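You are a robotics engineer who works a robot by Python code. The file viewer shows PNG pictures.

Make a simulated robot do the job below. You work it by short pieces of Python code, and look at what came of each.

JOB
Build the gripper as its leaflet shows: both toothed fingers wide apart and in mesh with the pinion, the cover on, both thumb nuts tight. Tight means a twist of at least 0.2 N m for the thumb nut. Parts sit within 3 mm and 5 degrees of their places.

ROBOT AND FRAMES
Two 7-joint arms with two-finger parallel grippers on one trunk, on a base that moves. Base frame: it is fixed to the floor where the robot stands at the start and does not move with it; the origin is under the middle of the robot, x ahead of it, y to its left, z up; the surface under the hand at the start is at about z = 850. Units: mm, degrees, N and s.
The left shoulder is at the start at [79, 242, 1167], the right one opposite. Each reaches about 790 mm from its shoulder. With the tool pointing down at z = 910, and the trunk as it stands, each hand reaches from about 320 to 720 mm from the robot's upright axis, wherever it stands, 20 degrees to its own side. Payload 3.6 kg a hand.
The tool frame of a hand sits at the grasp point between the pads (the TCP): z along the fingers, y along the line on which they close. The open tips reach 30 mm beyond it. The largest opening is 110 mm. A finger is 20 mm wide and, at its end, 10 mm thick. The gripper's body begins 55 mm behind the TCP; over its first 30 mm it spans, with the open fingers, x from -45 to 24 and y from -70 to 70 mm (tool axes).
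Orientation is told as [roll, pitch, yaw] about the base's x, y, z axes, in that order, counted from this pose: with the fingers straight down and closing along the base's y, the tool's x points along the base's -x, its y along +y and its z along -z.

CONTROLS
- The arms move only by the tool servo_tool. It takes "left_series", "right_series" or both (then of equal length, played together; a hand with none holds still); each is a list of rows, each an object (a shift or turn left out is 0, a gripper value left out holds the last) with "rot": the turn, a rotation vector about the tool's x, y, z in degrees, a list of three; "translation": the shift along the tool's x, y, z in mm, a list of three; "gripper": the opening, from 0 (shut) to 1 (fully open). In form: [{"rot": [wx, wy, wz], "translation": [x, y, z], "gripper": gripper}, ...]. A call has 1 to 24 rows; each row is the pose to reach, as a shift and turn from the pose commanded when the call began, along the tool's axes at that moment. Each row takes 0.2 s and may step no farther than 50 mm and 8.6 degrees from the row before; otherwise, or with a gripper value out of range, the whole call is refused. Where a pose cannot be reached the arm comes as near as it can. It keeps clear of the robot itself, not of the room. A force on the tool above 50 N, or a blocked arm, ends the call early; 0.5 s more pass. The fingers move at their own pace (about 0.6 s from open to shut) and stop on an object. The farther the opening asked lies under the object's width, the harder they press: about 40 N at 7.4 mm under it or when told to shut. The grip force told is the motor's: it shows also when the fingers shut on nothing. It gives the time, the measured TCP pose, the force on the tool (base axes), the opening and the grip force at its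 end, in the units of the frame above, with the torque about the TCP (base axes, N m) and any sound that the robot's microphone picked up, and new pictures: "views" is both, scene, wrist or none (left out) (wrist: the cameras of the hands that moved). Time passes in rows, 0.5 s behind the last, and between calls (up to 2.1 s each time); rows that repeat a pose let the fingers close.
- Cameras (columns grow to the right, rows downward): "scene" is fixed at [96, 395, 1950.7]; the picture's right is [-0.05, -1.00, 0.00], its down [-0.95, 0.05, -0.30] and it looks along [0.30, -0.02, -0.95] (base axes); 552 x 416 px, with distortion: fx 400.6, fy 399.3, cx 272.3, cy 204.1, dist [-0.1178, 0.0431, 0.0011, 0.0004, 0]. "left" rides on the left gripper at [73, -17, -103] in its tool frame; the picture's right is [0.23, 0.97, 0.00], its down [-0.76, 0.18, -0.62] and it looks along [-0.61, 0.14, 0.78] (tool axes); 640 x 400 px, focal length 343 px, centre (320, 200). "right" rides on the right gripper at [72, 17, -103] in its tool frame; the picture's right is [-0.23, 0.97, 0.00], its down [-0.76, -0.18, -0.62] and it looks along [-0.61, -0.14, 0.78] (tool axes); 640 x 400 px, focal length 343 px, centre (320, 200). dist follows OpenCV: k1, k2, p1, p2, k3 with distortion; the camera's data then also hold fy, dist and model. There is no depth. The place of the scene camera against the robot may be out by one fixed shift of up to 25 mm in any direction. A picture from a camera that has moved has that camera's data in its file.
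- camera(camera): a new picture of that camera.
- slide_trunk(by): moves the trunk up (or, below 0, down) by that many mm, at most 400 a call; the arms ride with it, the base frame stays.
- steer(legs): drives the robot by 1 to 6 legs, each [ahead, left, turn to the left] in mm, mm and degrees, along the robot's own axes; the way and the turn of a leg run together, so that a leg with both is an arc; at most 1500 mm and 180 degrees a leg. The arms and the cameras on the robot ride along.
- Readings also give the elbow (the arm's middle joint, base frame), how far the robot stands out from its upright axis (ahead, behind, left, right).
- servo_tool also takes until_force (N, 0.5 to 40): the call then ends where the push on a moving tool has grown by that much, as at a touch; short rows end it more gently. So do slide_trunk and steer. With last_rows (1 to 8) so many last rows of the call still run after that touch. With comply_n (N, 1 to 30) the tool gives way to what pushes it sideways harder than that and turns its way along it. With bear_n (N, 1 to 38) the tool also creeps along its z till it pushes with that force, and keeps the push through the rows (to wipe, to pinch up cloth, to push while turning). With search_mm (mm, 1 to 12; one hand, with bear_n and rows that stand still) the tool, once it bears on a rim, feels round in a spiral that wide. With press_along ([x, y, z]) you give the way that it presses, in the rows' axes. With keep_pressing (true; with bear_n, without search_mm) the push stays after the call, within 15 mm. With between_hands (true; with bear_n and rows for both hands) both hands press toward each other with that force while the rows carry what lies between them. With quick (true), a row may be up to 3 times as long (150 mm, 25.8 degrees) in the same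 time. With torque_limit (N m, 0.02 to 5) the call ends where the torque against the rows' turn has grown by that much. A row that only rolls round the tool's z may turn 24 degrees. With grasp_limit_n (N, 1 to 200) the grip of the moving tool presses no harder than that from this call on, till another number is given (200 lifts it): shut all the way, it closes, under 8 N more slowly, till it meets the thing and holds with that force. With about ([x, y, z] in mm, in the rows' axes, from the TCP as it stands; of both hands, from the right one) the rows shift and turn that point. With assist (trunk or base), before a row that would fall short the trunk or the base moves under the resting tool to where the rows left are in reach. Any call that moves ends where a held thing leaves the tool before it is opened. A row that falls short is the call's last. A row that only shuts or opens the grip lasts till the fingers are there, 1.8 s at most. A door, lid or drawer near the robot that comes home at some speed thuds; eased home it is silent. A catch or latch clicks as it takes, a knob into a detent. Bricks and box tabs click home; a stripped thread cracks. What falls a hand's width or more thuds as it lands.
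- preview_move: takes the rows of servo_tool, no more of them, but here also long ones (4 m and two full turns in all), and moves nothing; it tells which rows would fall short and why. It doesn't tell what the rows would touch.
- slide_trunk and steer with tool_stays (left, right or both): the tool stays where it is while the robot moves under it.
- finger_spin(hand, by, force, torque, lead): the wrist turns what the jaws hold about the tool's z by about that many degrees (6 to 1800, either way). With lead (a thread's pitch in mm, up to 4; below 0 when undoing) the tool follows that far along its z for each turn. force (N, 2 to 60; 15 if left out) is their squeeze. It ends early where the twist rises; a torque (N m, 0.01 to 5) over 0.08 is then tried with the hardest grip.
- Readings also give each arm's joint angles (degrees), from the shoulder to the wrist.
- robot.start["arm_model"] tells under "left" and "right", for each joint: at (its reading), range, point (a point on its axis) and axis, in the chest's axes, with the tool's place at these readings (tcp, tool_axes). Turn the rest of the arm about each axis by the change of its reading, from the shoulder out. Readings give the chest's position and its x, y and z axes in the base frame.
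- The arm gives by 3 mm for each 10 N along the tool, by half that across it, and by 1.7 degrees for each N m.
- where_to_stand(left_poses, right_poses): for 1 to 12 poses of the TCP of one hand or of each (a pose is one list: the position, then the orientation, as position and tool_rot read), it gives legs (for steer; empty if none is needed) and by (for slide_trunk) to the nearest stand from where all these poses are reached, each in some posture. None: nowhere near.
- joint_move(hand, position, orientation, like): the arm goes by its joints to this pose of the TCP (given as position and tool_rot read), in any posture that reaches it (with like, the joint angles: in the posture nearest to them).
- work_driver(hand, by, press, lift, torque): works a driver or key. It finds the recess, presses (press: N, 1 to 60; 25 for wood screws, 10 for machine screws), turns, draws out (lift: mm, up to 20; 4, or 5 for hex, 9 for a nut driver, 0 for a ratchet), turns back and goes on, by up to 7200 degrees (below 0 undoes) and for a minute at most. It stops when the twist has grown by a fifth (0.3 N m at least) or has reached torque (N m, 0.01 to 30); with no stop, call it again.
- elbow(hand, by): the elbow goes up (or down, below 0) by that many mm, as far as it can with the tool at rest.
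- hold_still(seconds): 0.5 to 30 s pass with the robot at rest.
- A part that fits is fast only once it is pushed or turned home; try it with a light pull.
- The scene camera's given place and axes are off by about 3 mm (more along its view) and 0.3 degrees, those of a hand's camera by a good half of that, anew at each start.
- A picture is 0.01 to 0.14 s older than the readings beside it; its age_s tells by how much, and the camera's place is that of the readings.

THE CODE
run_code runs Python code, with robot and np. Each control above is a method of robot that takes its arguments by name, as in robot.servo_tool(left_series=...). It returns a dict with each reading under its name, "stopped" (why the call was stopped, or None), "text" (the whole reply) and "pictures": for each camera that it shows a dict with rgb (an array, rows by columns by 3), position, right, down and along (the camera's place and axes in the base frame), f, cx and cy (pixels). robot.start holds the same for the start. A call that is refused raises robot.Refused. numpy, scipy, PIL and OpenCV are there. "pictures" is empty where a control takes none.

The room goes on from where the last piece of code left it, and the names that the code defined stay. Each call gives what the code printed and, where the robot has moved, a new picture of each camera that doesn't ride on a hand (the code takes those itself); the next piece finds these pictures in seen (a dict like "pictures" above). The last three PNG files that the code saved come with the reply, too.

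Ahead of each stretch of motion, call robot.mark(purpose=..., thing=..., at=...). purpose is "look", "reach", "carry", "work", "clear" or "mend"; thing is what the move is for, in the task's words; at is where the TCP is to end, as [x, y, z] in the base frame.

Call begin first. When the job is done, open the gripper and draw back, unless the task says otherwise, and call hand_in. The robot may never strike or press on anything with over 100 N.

Request:
begin()

```text
The code runs in /workdir/runs/start0.
time: 0.0
left_position: [395.0, 422.5, 1110.4]
left_tool_rot: [0.0, 0.0, 0.1]
left_wrist_force: [-0.5, 0.1, 0.8]
left_torque: [0.0, 0.01, 0.0]
left_grip_width: 109.8
left_grip_force: 0.0
left_joint angles: [96.9, 79.0, -61.2, 110.8, 163.8, -152.9, 98.2]
left_elbow: [164.1, 544.1, 1176.2]
right_position: [282.1, 43.7, 1170.6]
right_tool_rot: [0.0, 0.0, 0.0]
right_wrist_force: [-0.3, 0.1, 0.6]
right_torque: [0.02, -0.02, 0.0]
right_grip_width: 110.2
right_grip_force: 0.1
right_joint angles: [131.8, 4.8, -79.9, 108.1, -91.4, 110.9, -109.4]
right_elbow: [342.1, -237.7, 1337.3]
trunk travel left (down, up): [-283.0, 480.0]
robot x, y, heading: [0.8, 0.3, 0.3]
stands out: [447.0, 270.0, 611.0, 305.0]
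chest position: [58.2, 1.7, 1169.7]
chest axes: [[0.9865, 0.0, -0.1638], [0.0, 1.0, -0.0002], [0.1638, 0.0002, 0.9865]]
at 0 s; pictures: scene
```

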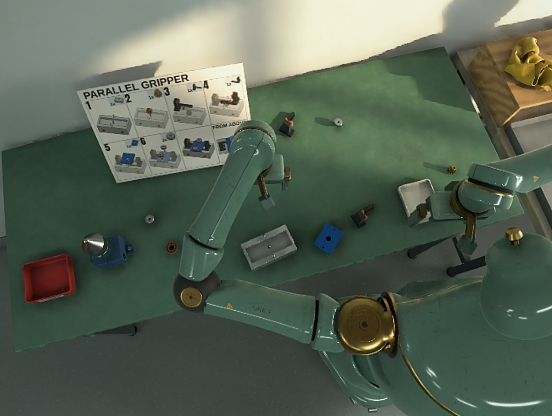

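```python
from PIL import Image
import cv2, json
print({k:v for k,v in robot.start.items() if k not in('pictures','text')})
P={}
for c in ['scene','left','right']:
    r=robot.camera(camera=c)
    p=r['pictures'][c]; P[c]=p
    print({k:v for k,v in p.items() if k!='rgb'})
    im=Image.fromarray(p['rgb']); im=im.resize((im.width*(3 if c=='scene' else 2),im.height*(3 if c=='scene' else 2)),Image.LANCZOS); im.save(c+'.png')
```

```text
{'stopped': None, 'time': 0.0, 'left_position': [395.0, 422.5, 1110.4], 'left_tool_rot': [0.0, 0.0, 0.1], 'left_wrist_force': [-0.5, 0.1, 0.8], 'left_torque': [0.0, 0.01, 0.0], 'left_grip_width': 109.8, 'left_grip_force': 0.0, 'left_joint angles': [96.9, 79.0, -61.2, 110.8, 163.8, -152.9, 98.2], 'left_elbow': [164.1, 544.1, 1176.2], 'right_position': [282.1, 43.7, 1170.6], 'right_tool_rot': [0.0, 0.0, 0.0], 'right_wrist_force': [-0.3, 0.1, 0.6], 'right_torque': [0.02, -0.02, 0.0], 'right_grip_width': 110.2, 'right_grip_force': 0.1, 'right_joint angles': [131.8, 4.8, -79.9, 108.1, -91.4, 110.9, -109.4], 'right_elbow': [342.1, -237.7, 1337.3], 'trunk travel left (down, up)': [-283.0, 480.0], 'robot x, y, heading': [0.8, 0.3, 0.3], 'stands out': [447.0, 270.0, 611.0, 305.0], 'chest position': [58.2, 1.7, 1169.7], 'chest axes': [[0.9865, 0.0, -0.1638], [0.0, 1.0, -0.0002], [0.1638, 0.0002, 0.9865]], 'arm_model': {'left': {'at': [96.87, 78.97, -61.21, 110.85, 163.77, -152.91, 98.17], 'range': [[-66.0, 170.0], [-23.0, 147.0], [-147.0, 147.0], [2.0, 144.0], [-164.0, 164.0], [-164.0, 164.0], [-172.0, 172.0]], 'point': [[19.4, 173.4, 0.2], [19.4, 241.4, 0.2], [37.2, 333.3, 2.4], [101.8, 542.8, 24.4], [177.6, 521.2, 80.4], [310.1, 422.1, 185.2], [319.1, 422.1, 130.9]], 'axis': [[0.0, -1.0, -0.0002], [-0.1201, -0.0002, 0.9928], [-0.1898, -0.9815, -0.0232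], [0.5745, -0.0919, -0.8133], [-0.6765, 0.506, -0.5351], [-0.9275, 0.122, 0.3533], [-0.1635, -0.0004, 0.9865]], 'slides': [False, False, False, False, False, False, False], 'tcp': [341.2, 422.1, -2.2], 'tool_axes': [[-0.9865, -0.001, -0.1635], [-0.001, 1.0, 0.0002], [0.1635, 0.0004, -0.9865]]}, 'right': {'at': [131.79, 4.76, -79.87, 108.06, -91.44, 110.89, -109.42], 'range': [[-66.0, 170.0], [-23.0, 147.0], [-147.0, 147.0], [2.0, 144.0], [-164.0, 164.0], [-164.0, 164.0], [-172.0, 172.0]], 'point': [[19.4, -173.9, 0.2], [19.4, -242.0, 0.1], [88.9, -249.7, 62.3], [249.5, -239.3, 212.9], [243.4, -144.4, 230.3], [187.8, 43.3, 224.5], [196.8, 43.3, 170.3]], 'axis': [[0.0, -1.0, -0.0002], [0.6668, 0.0002, -0.7452], [0.7427, -0.083, 0.6645], [-0.6673, -0.1755, 0.7239], [-0.2839, 0.9584, -0.0294], [-0.7236, 0.2883, -0.6271], [0.1639, 0.0003, -0.9865]], 'slides': [False, False, False, False, False, False, False], 'tcp': [218.9, 43.4, 37.1], 'tool_axes': [[-0.9865, 0.0003, -0.1639], [0.0002, 1.0, 0.0004], [0.1639, 0.0003, -0.9865]]}}}
{'position': array([  96. ,  395. , 1950.7]), 'right': array([-0.0515, -0.9987,  0.    ]), 'down': array([-0.9522,  0.0491, -0.3016]), 'along': array([ 0.3012, -0.0155, -0.9534]), 'f': 400.6, 'cx': 272.3, 'cy': 204.1, 'fy': 399.3, 'dist': array([-0.1178,  0.0431,  0.0011,  0.0004,  0.    ]), 'model': 'radial', 'age_s': 0.103}
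{'position': array([ 322.8,  406. , 1215.4]), 'right': array([-2.281e-01,  9.736e-01,  8.000e-04]), 'down': array([0.7617, 0.1779, 0.6231]), 'along': array([ 0.6065,  0.1427, -0.7822]), 'f': 342.9, 'cx': 320.0, 'cy': 200.0, 'age_s': 0.038}
{'position': array([ 210.5,   62.5, 1271.6]), 'right': array([2.278e-01, 9.737e-01, 7.000e-04]), 'down': array([ 0.7609, -0.1784,  0.6239]), 'along': array([ 0.6077, -0.1416, -0.7815]), 'f': 342.9, 'cx': 320.0, 'cy': 200.0, 'age_s': 0.034}
at 0 s; pictures: scene.png, left.png, right.png
```

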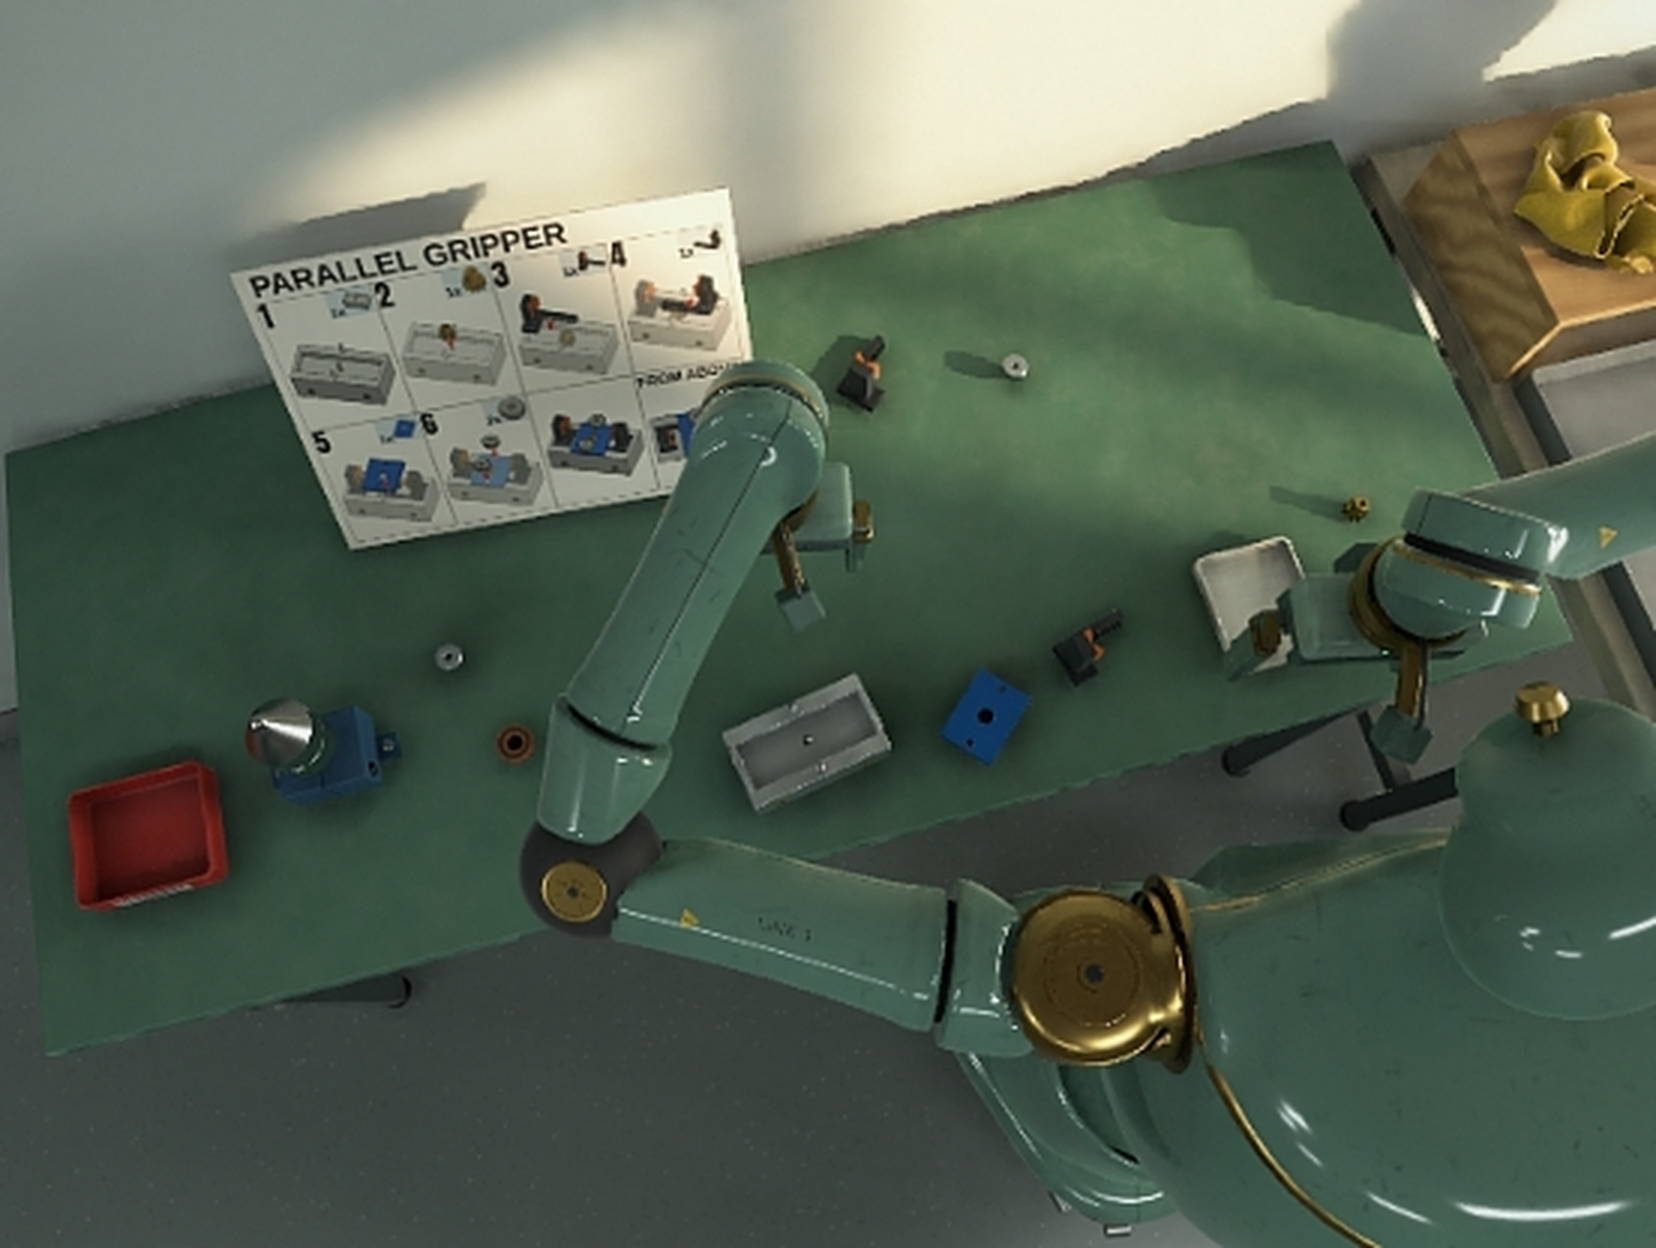

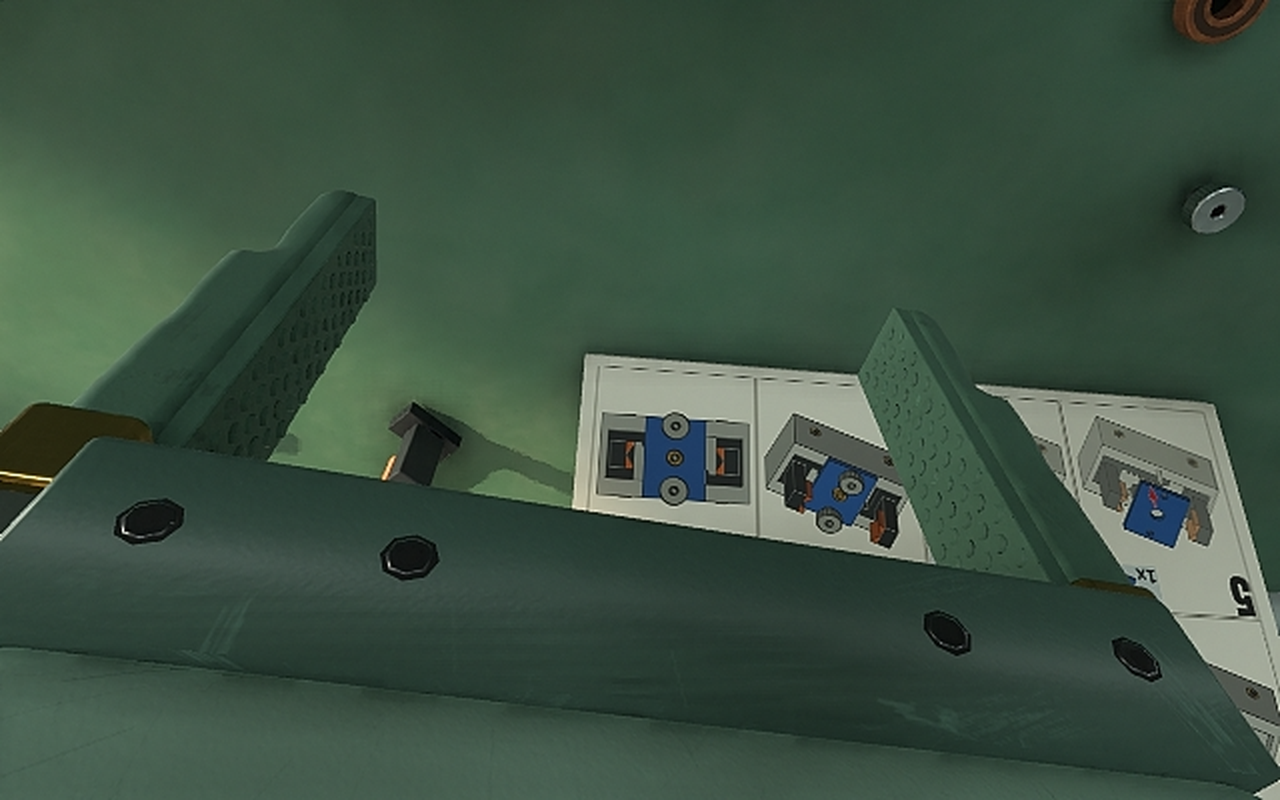

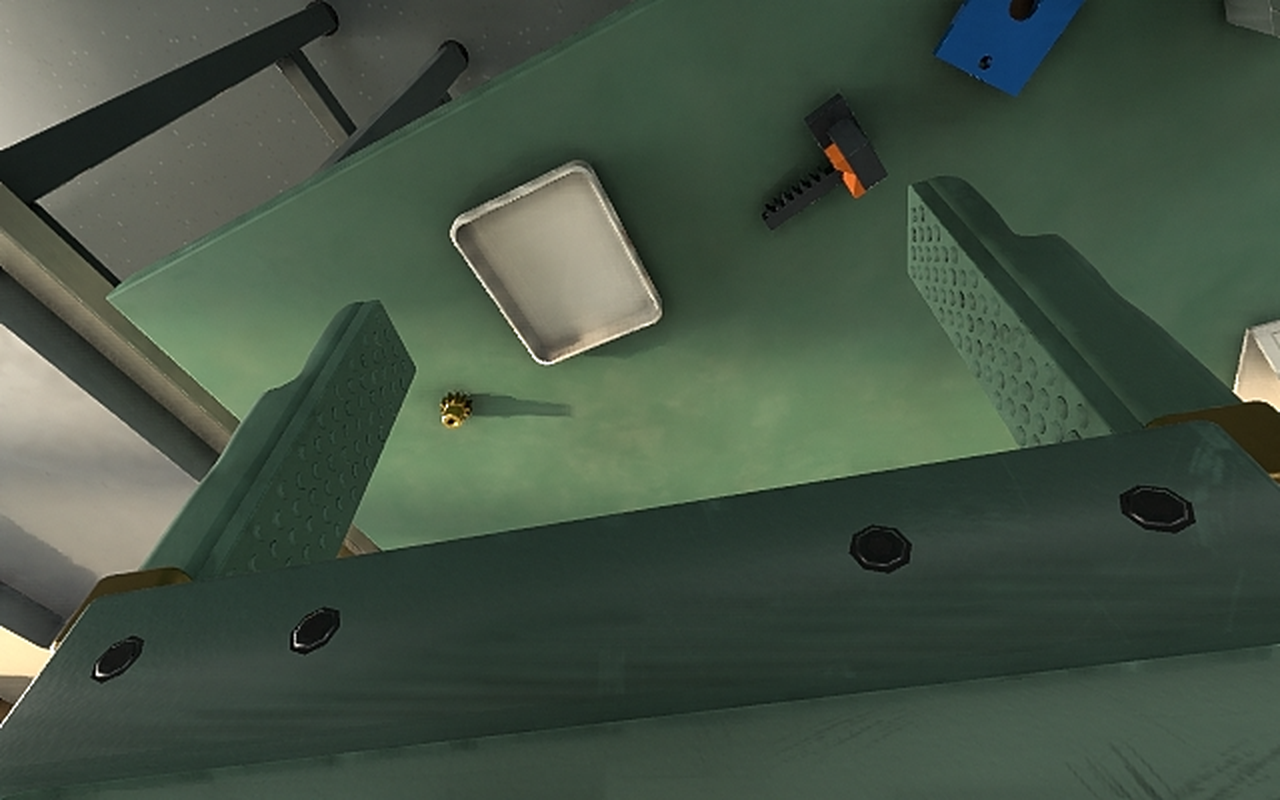

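```python
def grab(c,n=6):
    ps=[robot.camera(camera=c)['pictures'][c] for i in range(n)]
    p=dict(ps[-1]); p['rgb']=np.mean([q['rgb'].astype(float) for q in ps],0).round().astype(np.uint8); return p
def crop(p,box,s,name,rot=0,gamma=1.0):
    a=p['rgb'] if isinstance(p,dict) else p
    if gamma!=1: a=(255*(a/255.)**gamma).astype(np.uint8)
    im=Image.fromarray(a).crop(box); im=im.resize((int(im.width*s),int(im.height*s)),Image.BICUBIC)
    if rot: im=im.rotate(rot,expand=True)
    im.save(name); return im
def ray(p,u,v):
    K=np.array([[p['f'],0,p['cx']],[0,p.get('fy',p['f']),p['cy']],[0,0,1]])
    d=np.array(p.get('dist',np.zeros(5)),float)
    x,y=cv2.undistortPoints(np.array([[[u,v]]],float),K,d)[0,0]
    r=x*np.array(p['right'])+y*np.array(p['down'])+np.array(p['along']); return r/np.linalg.norm(r)
def hit(p,u,v,z):
    r=ray(p,u,v); o=np.array(p['position']); return o+r*(z-o[2])/r[2]
def proj(p,X):
    X=np.atleast_2d(np.array(X,float))-np.array(p['position'])
    C=np.stack([X@np.array(p['right']),X@np.array(p['down']),X@np.array(p['along'])],1)
    K=np.array([[p['f'],0,p['cx']],[0,p.get('fy',p['f']),p['cy']],[0,0,1]])
    d=np.array(p.get('dist',np.zeros(5)),float)
    return cv2.projectPoints(C,np.zeros(3),np.zeros(3),K,d)[0][:,0]
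def tri(obs):
    A=np.zeros((3,3));b=np.zeros(3)
    for p,u,v in obs:
        r=ray(p,u,v);M=np.eye(3)-np.outer(r,r);A+=M;b+=M@np.array(p['position'])
    X=np.linalg.solve(A,b)
    return X,[round(float(np.linalg.norm(np.cross(X-np.array(p['position']),ray(p,u,v)))),2) for p,u,v in obs]
np.set_printoptions(precision=2,suppress=True)
S0=grab('scene',12);L0=grab('left');R0=grab('right')
crop(S0,(70,55,260,190),8,'a.png')
crop(L0,(280,165,640,330),4.5,'b.png',180)
crop(S0,(230,190,390,280),10,'c.png',gamma=0.7)
```

```text
at 0 s; pictures: a.png, b.png, c.png
```

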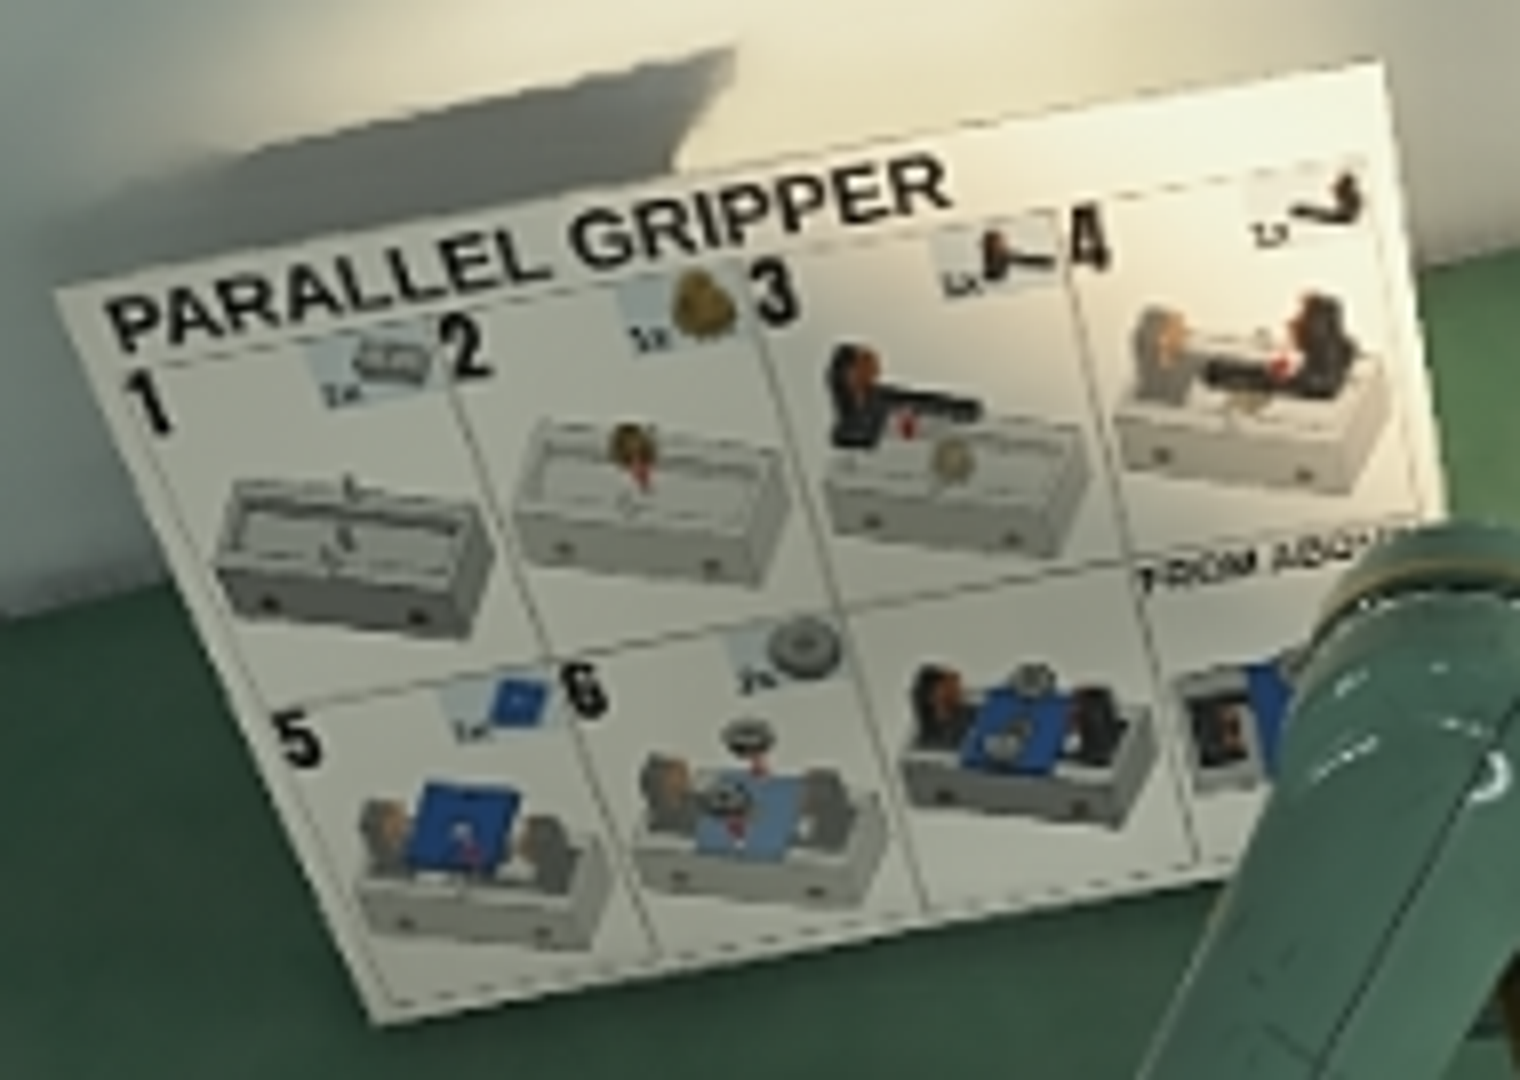

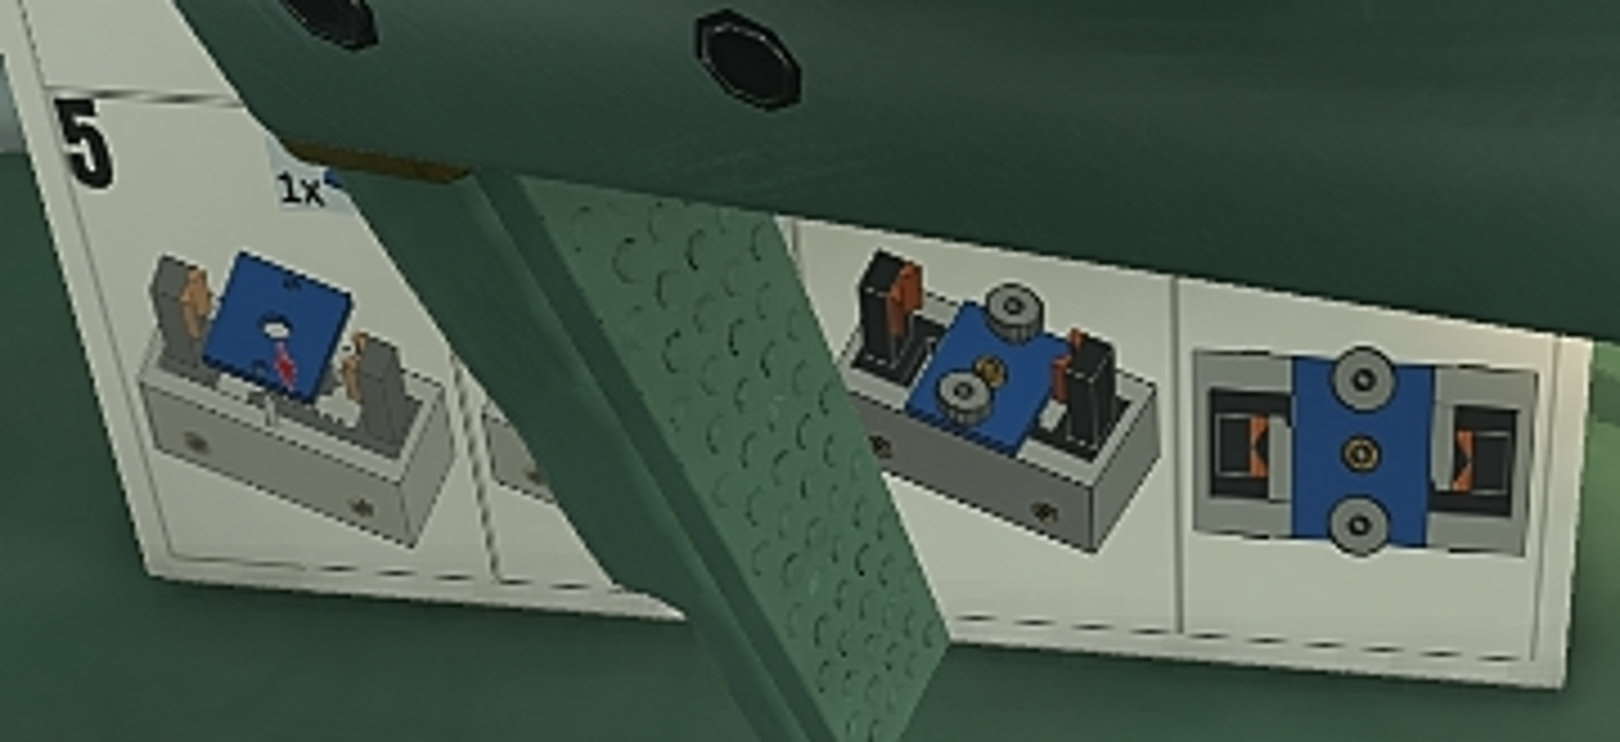

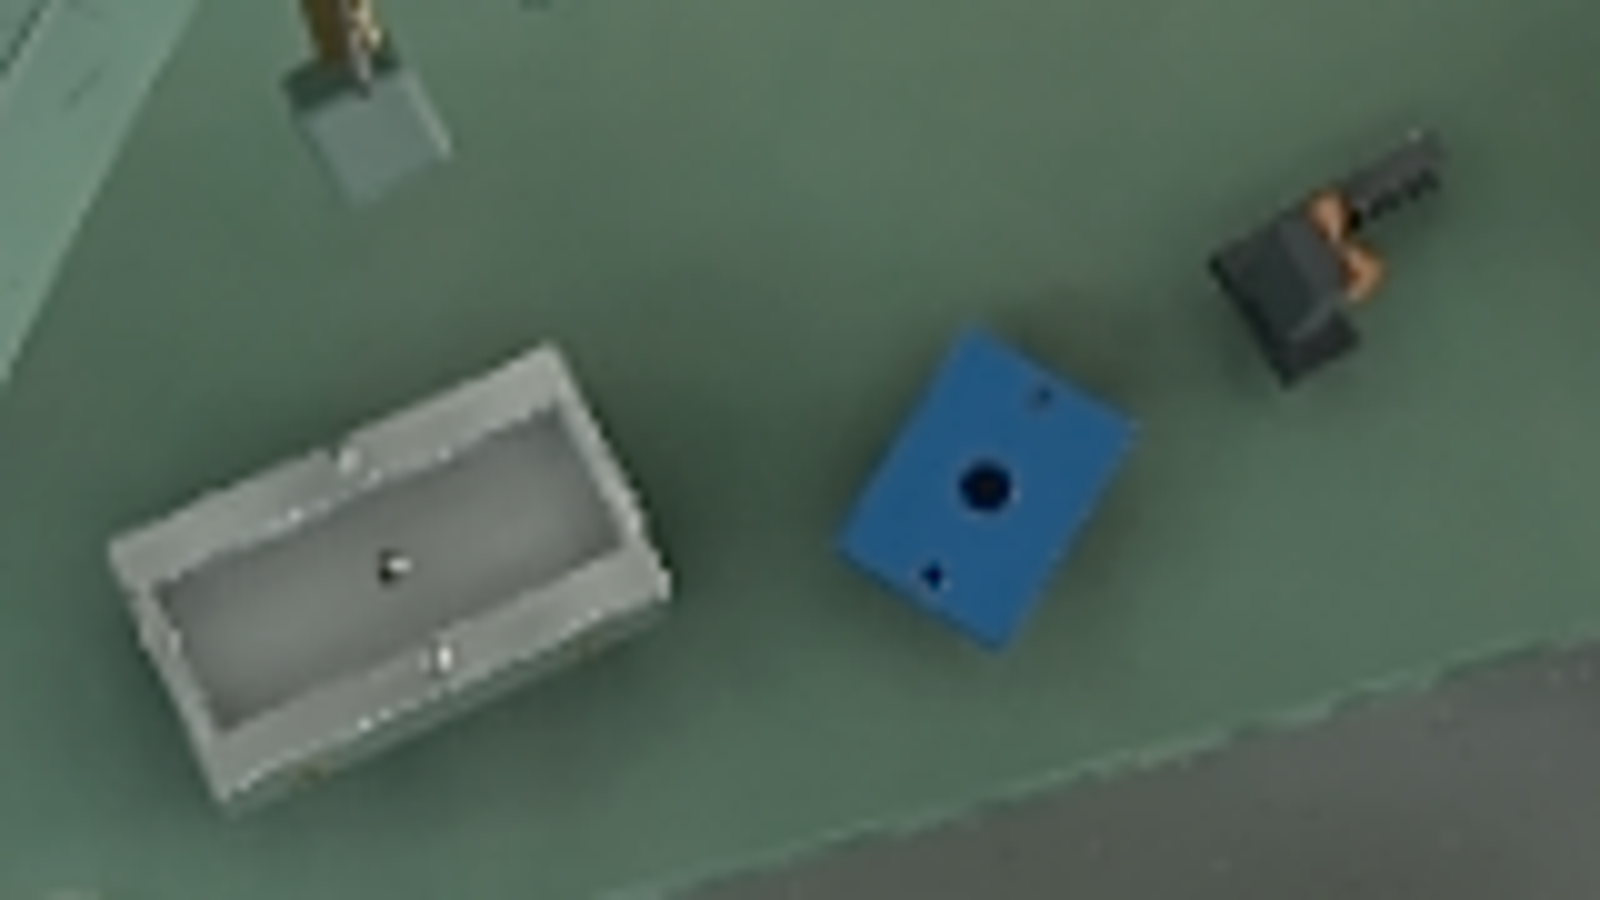

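```python
pts={'pin':(269.3,246.7,880),'h1':(240.8,244.3,890),'h2':(285,224.2,890),'h3':(297.2,248.5,890),'h4':(252,270,890),'cover':(328.5,238.7,856),'c1':(327.3,222,856),'c2':(344.2,232.5,856),'c3':(330,255.5,856),'c4':(313.5,244.7,856),'fA':(359.5,217,890),'fB':(287.5,125,890),'nut1':(338.3,122,860),'nut2':(149.7,219,860),'pinion':(452,169.5,860),'brg':(171.5,248,860),'t1':(524,213,850),'t2':(16,351,850),'t3':(444,47,850),'leaf':(117,183,850)}
for k,(u,v,z) in pts.items(): print(k,hit(S0,u-.5,v-.5,z))
print('R pinion',hit(R0,228,203,855),'cover',hit(R0,511,3,856),'t1',hit(R0,54,148,850))
print('L nut2',hit(L0,609,105,860))
print(tri([(S0,451.5,169),(R0,228,203)]),tri([(S0,149.2,218.5),(L0,609,105)]),tri([(S0,328,238.2),(R0,511,3)]))
crop(R0,(360,0,560,130),8,'a.png',180,gamma=0.6)
crop(R0,(205,180,295,230),16,'b.png',180,gamma=0.8)
crop(S0,(265,100,355,145),16,'c.png',gamma=0.7)
```

```text
pin [314.61 393.28 880.  ]
h1 [323.04 469.76 890.  ]
h2 [373.04 347.33 890.  ]
h3 [303.74 318.65 890.  ]
h4 [251.96 442.16 890.  ]
cover [333.56 226.71 856.  ]
c1 [382.1  225.66 856.  ]
c2 [348.99 180.72 856.  ]
c3 [285.81 226.86 856.  ]
c4 [318.73 270.11 856.  ]
fA [382.79 140.23 890.  ]
fB [678.25 321.16 890.  ]
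nut1 [697.95 161.78 860.  ]
nut2 [415.6  730.59 860.  ]
pinion [ 524.14 -167.11  860.  ]
brg [328.2  665.55 860.  ]
t1 [ 379.31 -370.97  850.  ]
t2 [  62.25 1096.06  850.  ]
t3 [ 984.13 -240.72  850.  ]
leaf [535.75 838.53 850.  ]
R pinion [ 507.42 -154.54  855.  ] cover [318.98 246.04 856.  ] t1 [ 362.28 -355.84  850.  ]
L nut2 [398.5  746.43 860.  ]
(array([ 544.14, -187.34,  806.33]), [6.6, 6.6]) (array([399.05, 719.46, 891.26]), [7.14, 7.14]) (array([318.8 , 232.36, 887.43]), [7.78, 7.78])
at 0 s; pictures: a.png, b.png, c.png
```

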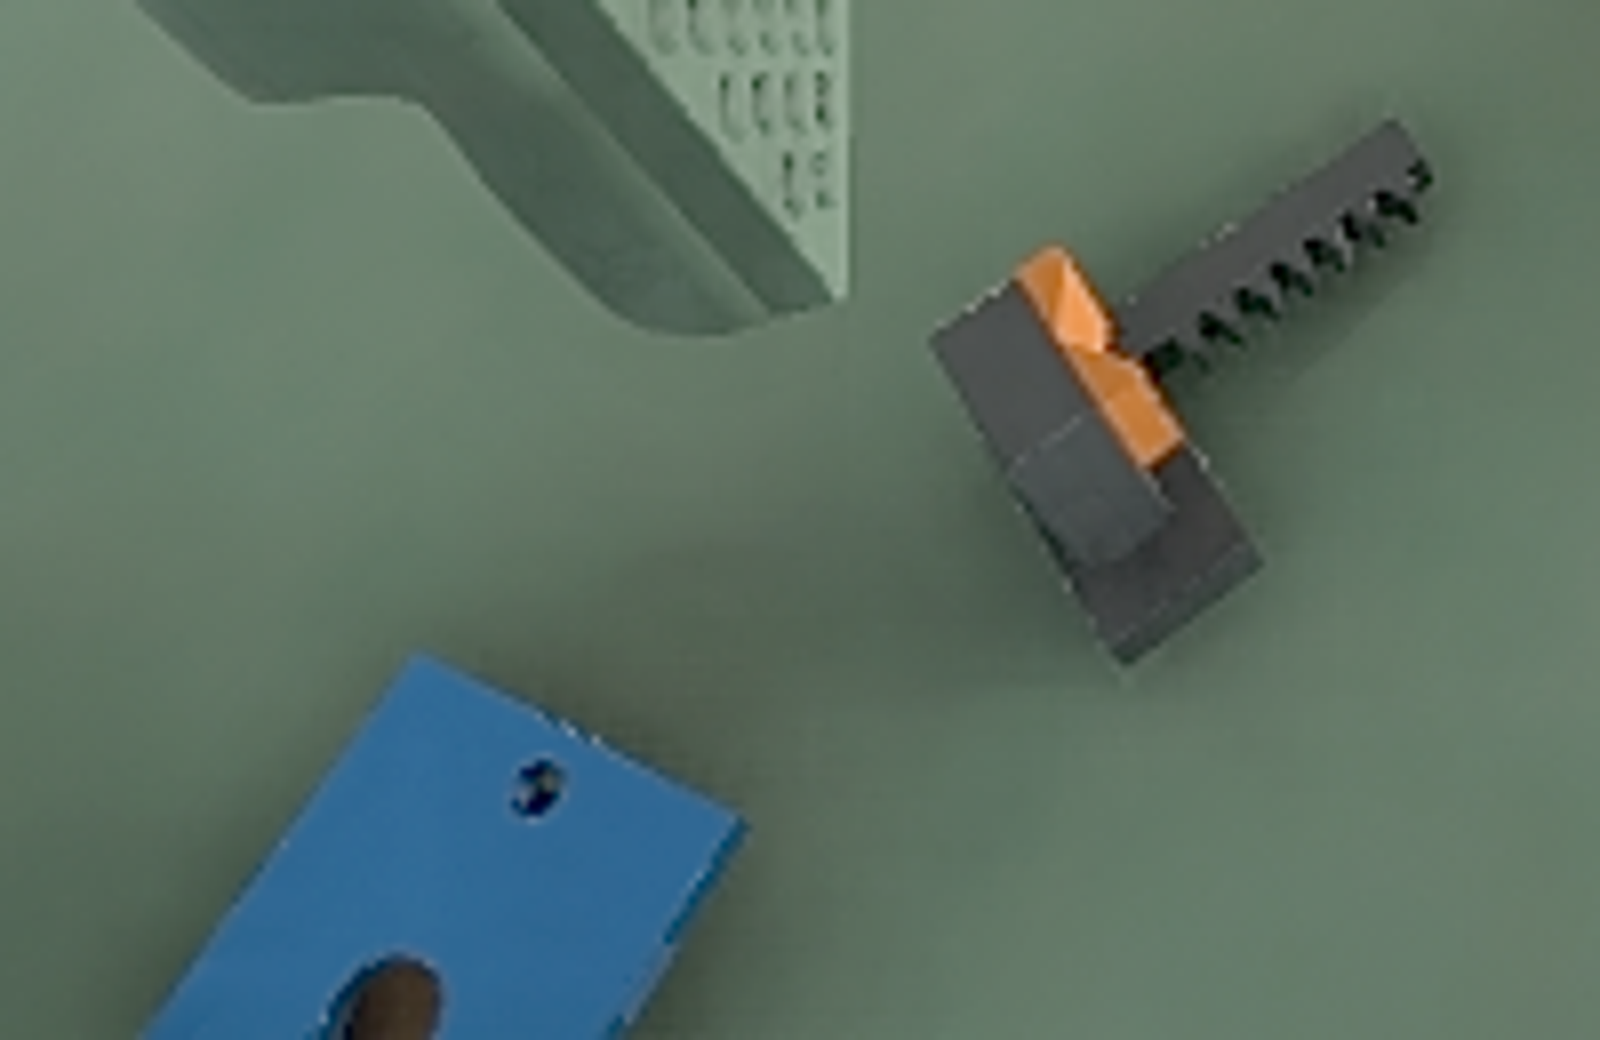

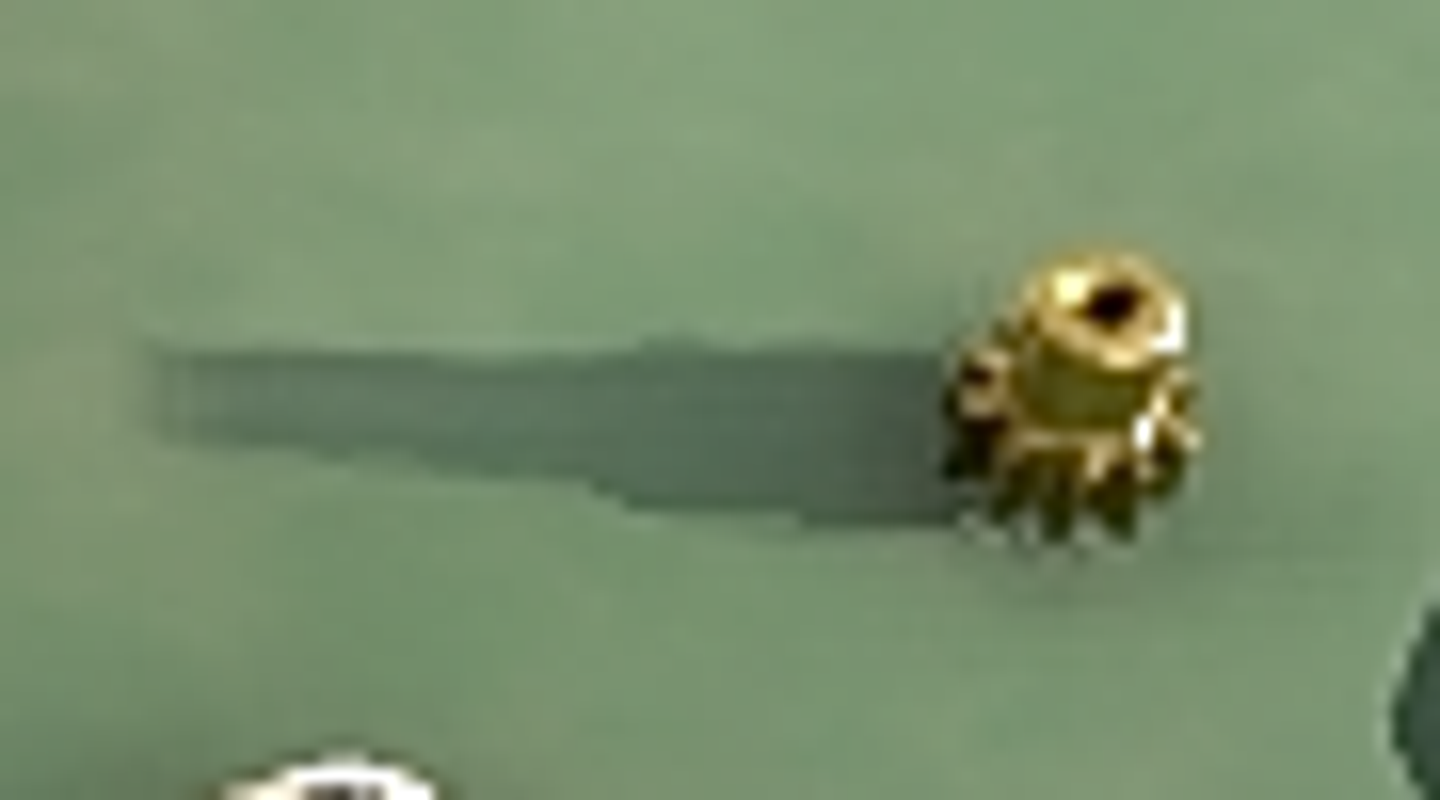

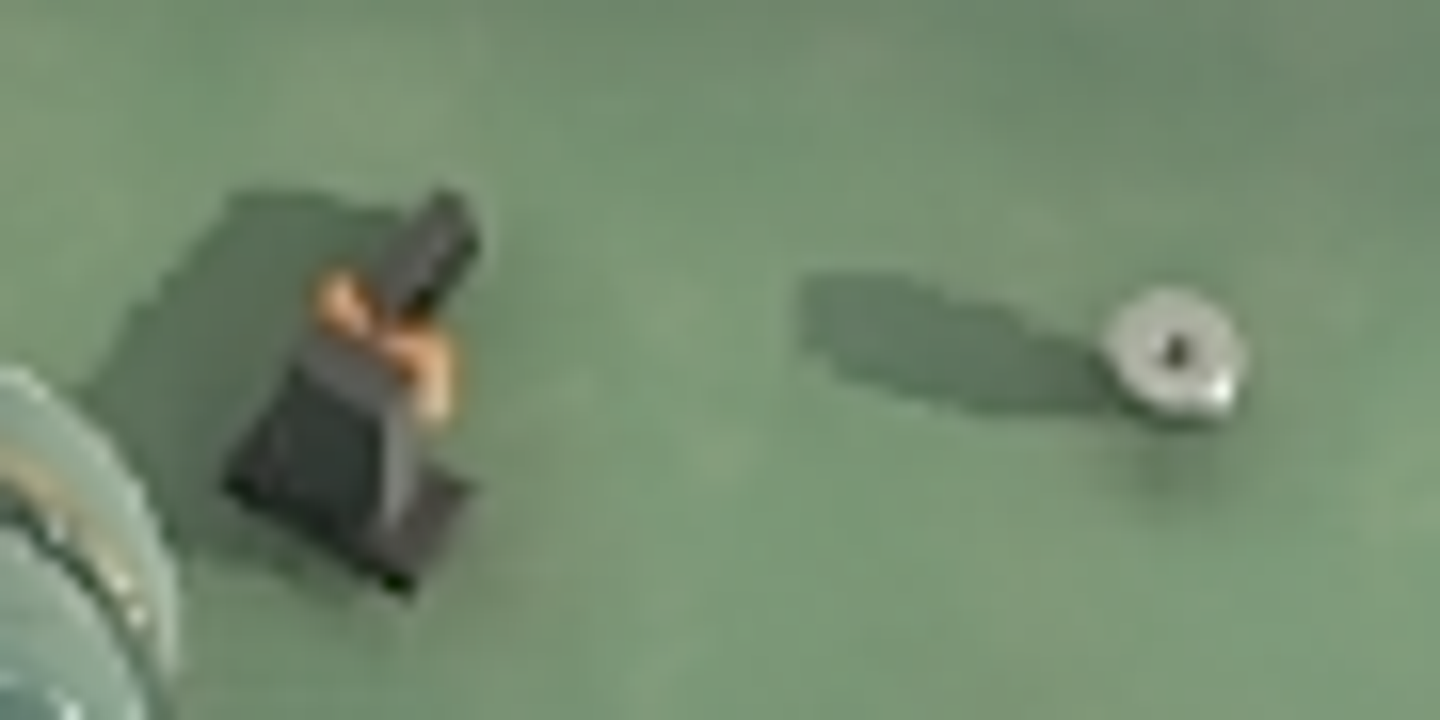

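```python
from scipy.spatial.transform import Rotation as Rot, Slerp
B=np.diag([-1.,1,-1])
def Rm(rpy): return Rot.from_euler('xyz',rpy,degrees=True).as_matrix()@B
r=robot.camera(camera='left'); print({k:v for k,v in r.items() if k!='pictures'})
for h,p in(('left',L0),('right',R0)):
    R=Rm(robot.start[h+'_tool_rot']); print(h,R.T@(p['position']-np.array(robot.start[h+'_position'])),[np.round(R.T@p[k],4).tolist() for k in('right','down','along')])
def ws(l=None,r=None):
    kw={}
    if l: kw['left_poses']=l
    if r: kw['right_poses']=r
    o=robot.where_to_stand(**kw); return o if o is None else o.get('text',o)
print('L pinion',ws([[507,-155,890,0,0,-40]]))
print('L fB',ws([[660,337,900,0,0,-30]]))
print('L nut1',ws([[682,178,885,0,0,0]]))
print('L nut2',ws([[399,746,885,0,0,40]]))
print('L housing',ws([[298,409,920,0,0,y] for y in (-68,22,112)]))
print('L fA',ws([[367,156,900,0,0,-60]]))
print('R housing',ws(None,[[298,409,920,0,0,y] for y in (22,112)]))
print('R housing+pinion',ws(None,[[298,409,920,0,0,60],[507,-155,890,0,0,0]]))
print('all',ws([[660,337,900,0,0,-30],[399,746,885,0,0,40],[298,409,920,0,0,22]],[[298,409,920,0,0,60],[507,-155,890,0,0,0]]))
```

```text
{'stopped': None, 'text': 'taken', 'taken': ''}
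left [  72.23  -16.37 -105.  ] [[0.2264, 0.974, -0.0008], [-0.762, 0.1766, -0.6231], [-0.6067, 0.1416, 0.7822]]
right [  71.6   18.8 -101. ] [[-0.2278, 0.9737, -0.0007], [-0.7609, -0.1784, -0.6239], [-0.6077, -0.1416, 0.7815]]
L pinion legs: [[75.0, -75.0, 0.0]]
by: 0.0
L fB legs: [[150.0, 0.0, 0.0]]
by: 0.0
L nut1 legs: [[150.0, 0.0, 0.0]]
by: 0.0
L nut2 legs: [[150.0, 75.0, 0.0]]
by: 0.0
L housing legs: []
by: 0.0
L fA legs: []
by: 0.0
R housing legs: [[0.0, 225.0, 0.0]]
by: 0.0
R housing+pinion legs: [[0.0, 225.0, 0.0]]
by: 0.0
all legs: None
by: None
at 0 s; pictures: scene
```

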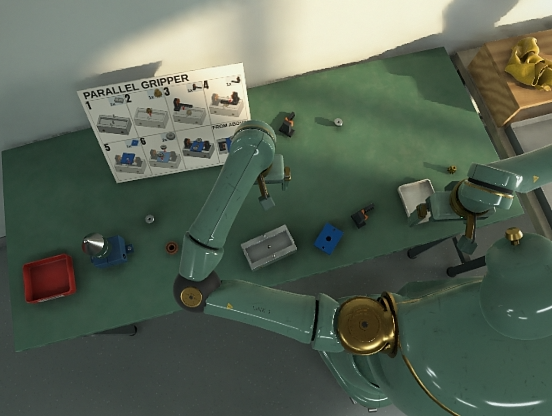

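```python
from scipy.optimize import least_squares
ST=dict(robot.start)
CMD={h:(np.array(ST[h+'_position'],float),Rm(ST[h+'_tool_rot'])) for h in('left','right')}
def row(h,p,R,g=None,base=None):
    p0,R0_=base or CMD[h]
    d={'translation':(R0_.T@(np.array(p,float)-p0)).tolist(),'rot':Rot.from_matrix(R0_.T@R).as_rotvec(degrees=True).tolist()}
    if g is not None: d['gripper']=float(g)
    return d
def prev(h,poses):
    rows=[row(h,p[:3],Rm(p[3:])) for p in poses]
    return robot.preview_move(**{h+'_series':rows})['text']
AM=robot.start['arm_model']
def fk(h,q,chest=None,pts=False):
    m=AM[h];cp,ca=chest or (np.array(ST['chest position']),np.array(ST['chest axes']).T)
    R=np.eye(3);t=np.zeros(3);PP=[]
    for i in range(7):
        a=np.array(m['axis'][i]);a=a/np.linalg.norm(a);p=np.array(m['point'][i])
        PP.append(cp+ca@(R@p+t))
        Ri=Rot.from_rotvec(a*np.radians(q[i]-m['at'][i])).as_matrix()
        t=R@(p-Ri@p)+t;R=R@Ri
    P=cp+ca@(R@np.array(m['tcp'])+t);RR=ca@R@np.array(m['tool_axes']).T
    return (P,RR,PP) if pts else (P,RR)
print(fk('left',AM['left']['at'],pts=True))
for nm,ps in {'fB':[[660,337,1000,0,0,-30],[660,337,910,0,0,-30]],'nut1':[[682,178,1000,0,0,0],[682,178,885,0,0,0]],'nut2':[[399,746,1000,0,0,40],[399,746,885,0,0,40]],'h22':[[298,409,930,0,0,22]],'h-68':[[298,409,930,0,0,-68]],'h112':[[298,409,930,0,0,112]],'fA':[[367,156,910,0,0,-60]]}.items():
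    print(nm,prev('left',ps))
print('R pinion',prev('right',[[507,-155,890,0,0,0]]))
```

```text
(array([ 394.43,  423.8 , 1111.56]), array([[-1., -0., -0.],
       [-0.,  1.,  0.],
       [ 0.,  0., -1.]]), [array([  77.37,  175.1 , 1166.68]), array([  77.37,  243.1 , 1166.67]), array([  95.29,  335.  , 1165.91]), array([ 162.62,  544.5 , 1176.99]), array([ 246.57,  522.92, 1219.82]), array([ 394.45,  423.84, 1301.52]), array([ 394.43,  423.83, 1246.48])])
fB every row is in reach
nut1 left hand would fall short: row 1, 2 (row 1: the arm is stretched; short by 6.0 mm and 0.0 degrees; the last pose is in reach with the trunk moved by -150.0 mm; with assist the robot looks for a place from which the rows are in reach)
nut2 every row is in reach
h22 every row is in reach
h-68 every row is in reach
h112 every row is in reach
fA every row is in reach
R pinion every row is in reach
at 0 s; pictures: scene
```

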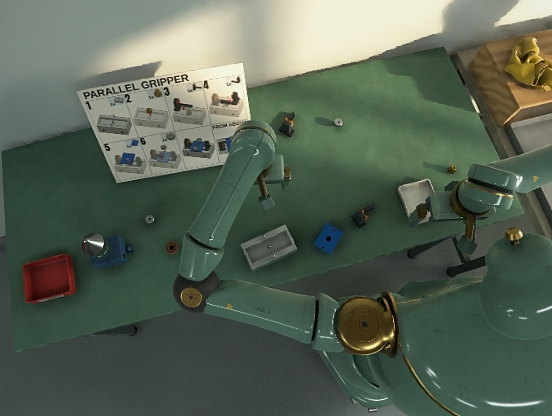

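```python
def prev2(l,r):
    return robot.preview_move(left_series=[row('left',p[:3],Rm(p[3:])) for p in l],right_series=[row('right',p[:3],Rm(p[3:])) for p in r])['text']
for y in(-30,-60,-90):
    print(y,prev2([[300,300,1050,0,0,-20],[480,-120,980,0,0,y],[507,-155,890,0,0,y]],[[280,-400,1150,0,0,-30]]*3))
print(prev2([[400,600,1100,0,0,0]]*3,[[300,200,1000,0,0,60],[300,300,1000,0,0,60],[298,409,950,0,0,60]]))
print(ws([[298,409,920,0,0,22],[399,746,885,0,0,40]],[[298,409,920,0,0,60],[507,-155,890,0,0,0]]))
print(ws([[298,409,920,0,0,22],[660,337,900,0,0,-30]],[[298,409,920,0,0,60]]))
print(ws([[298,409,920,0,0,22]],[[298,409,920,0,0,60],[682,178,885,0,0,0]]))
print(ws(None,[[298,409,920,0,0,60],[682,178,885,0,0,0],[507,-155,890,0,0,0],[660,337,900,0,0,-30]]))
```

```text
-30 left hand would fall short: row 3 (row 3: joint 2 at its end (1 is at the shoulder); short by 9.0 mm and 0.0 degrees; no clear posture reaches the last pose from here; it does with the base 100.0 mm ahead and 0.0 to the left; it does with the tool turned by [-8.0, -13.0, 0.0] degrees about the base axes; with assist the robot looks for a place from which the rows are in reach)
right hand would fall short: row 1, 2, 3 (row 1: joint 1, 7 at its end (1 is at the shoulder); short by 24.0 mm and 2.0 degrees; another posture of the arm reaches the last pose; with assist the robot looks for a place from which the rows are in reach)
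-60 left hand would fall short: row 3 (row 3: joint 2 at its end (1 is at the shoulder); short by 9.0 mm and 0.0 degrees; no clear posture reaches the last pose from here; it does with the base 100.0 mm ahead and 0.0 to the left; it does with the tool turned by [-4.0, -14.0, 0.0] degrees about the base axes; with assist the robot looks for a place from which the rows are in reach)
right hand would fall short: row 1, 2, 3 (row 1: joint 1, 7 at its end (1 is at the shoulder); short by 24.0 mm and 2.0 degrees; another posture of the arm reaches the last pose; with assist the robot looks for a place from which the rows are in reach)
-90 left hand would fall short: row 3 (row 3: joint 2 at its end (1 is at the shoulder); short by 9.0 mm and 0.0 degrees; no clear posture reaches the last pose from here; it does with the base 100.0 mm ahead and 0.0 to the left; it does with the tool turned by [0.0, -15.0, 0.0] degrees about the base axes; with assist the robot looks for a place from which the rows are in reach)
right hand would fall short: row 1, 2, 3 (row 1: joint 1, 7 at its end (1 is at the shoulder); short by 24.0 mm and 2.0 degrees; another posture of the arm reaches the last pose; with assist the robot looks for a place from which the rows are in reach)
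right hand would fall short: row 1, 2, 3 (row 1: joint 2 at its end (1 is at the shoulder); short by 7.0 mm and 2.0 degrees; no clear posture reaches the last pose from here; it does with the base 0.0 mm ahead and 300.0 to the left; with assist the robot looks for a place from which the rows are in reach)
legs: [[0.0, 150.0, 0.0], [0.0, 0.0, 15.0]]
by: -100.0
legs: [[150.0, 225.0, 0.0], [0.0, 0.0, -90.0]]
by: 100.0
legs: [[150.0, 150.0, 0.0], [0.0, 0.0, 30.0]]
by: 100.0
legs: [[75.0, 75.0, 0.0], [0.0, 0.0, 60.0]]
by: 0.0
at 0 s; pictures: scene
```

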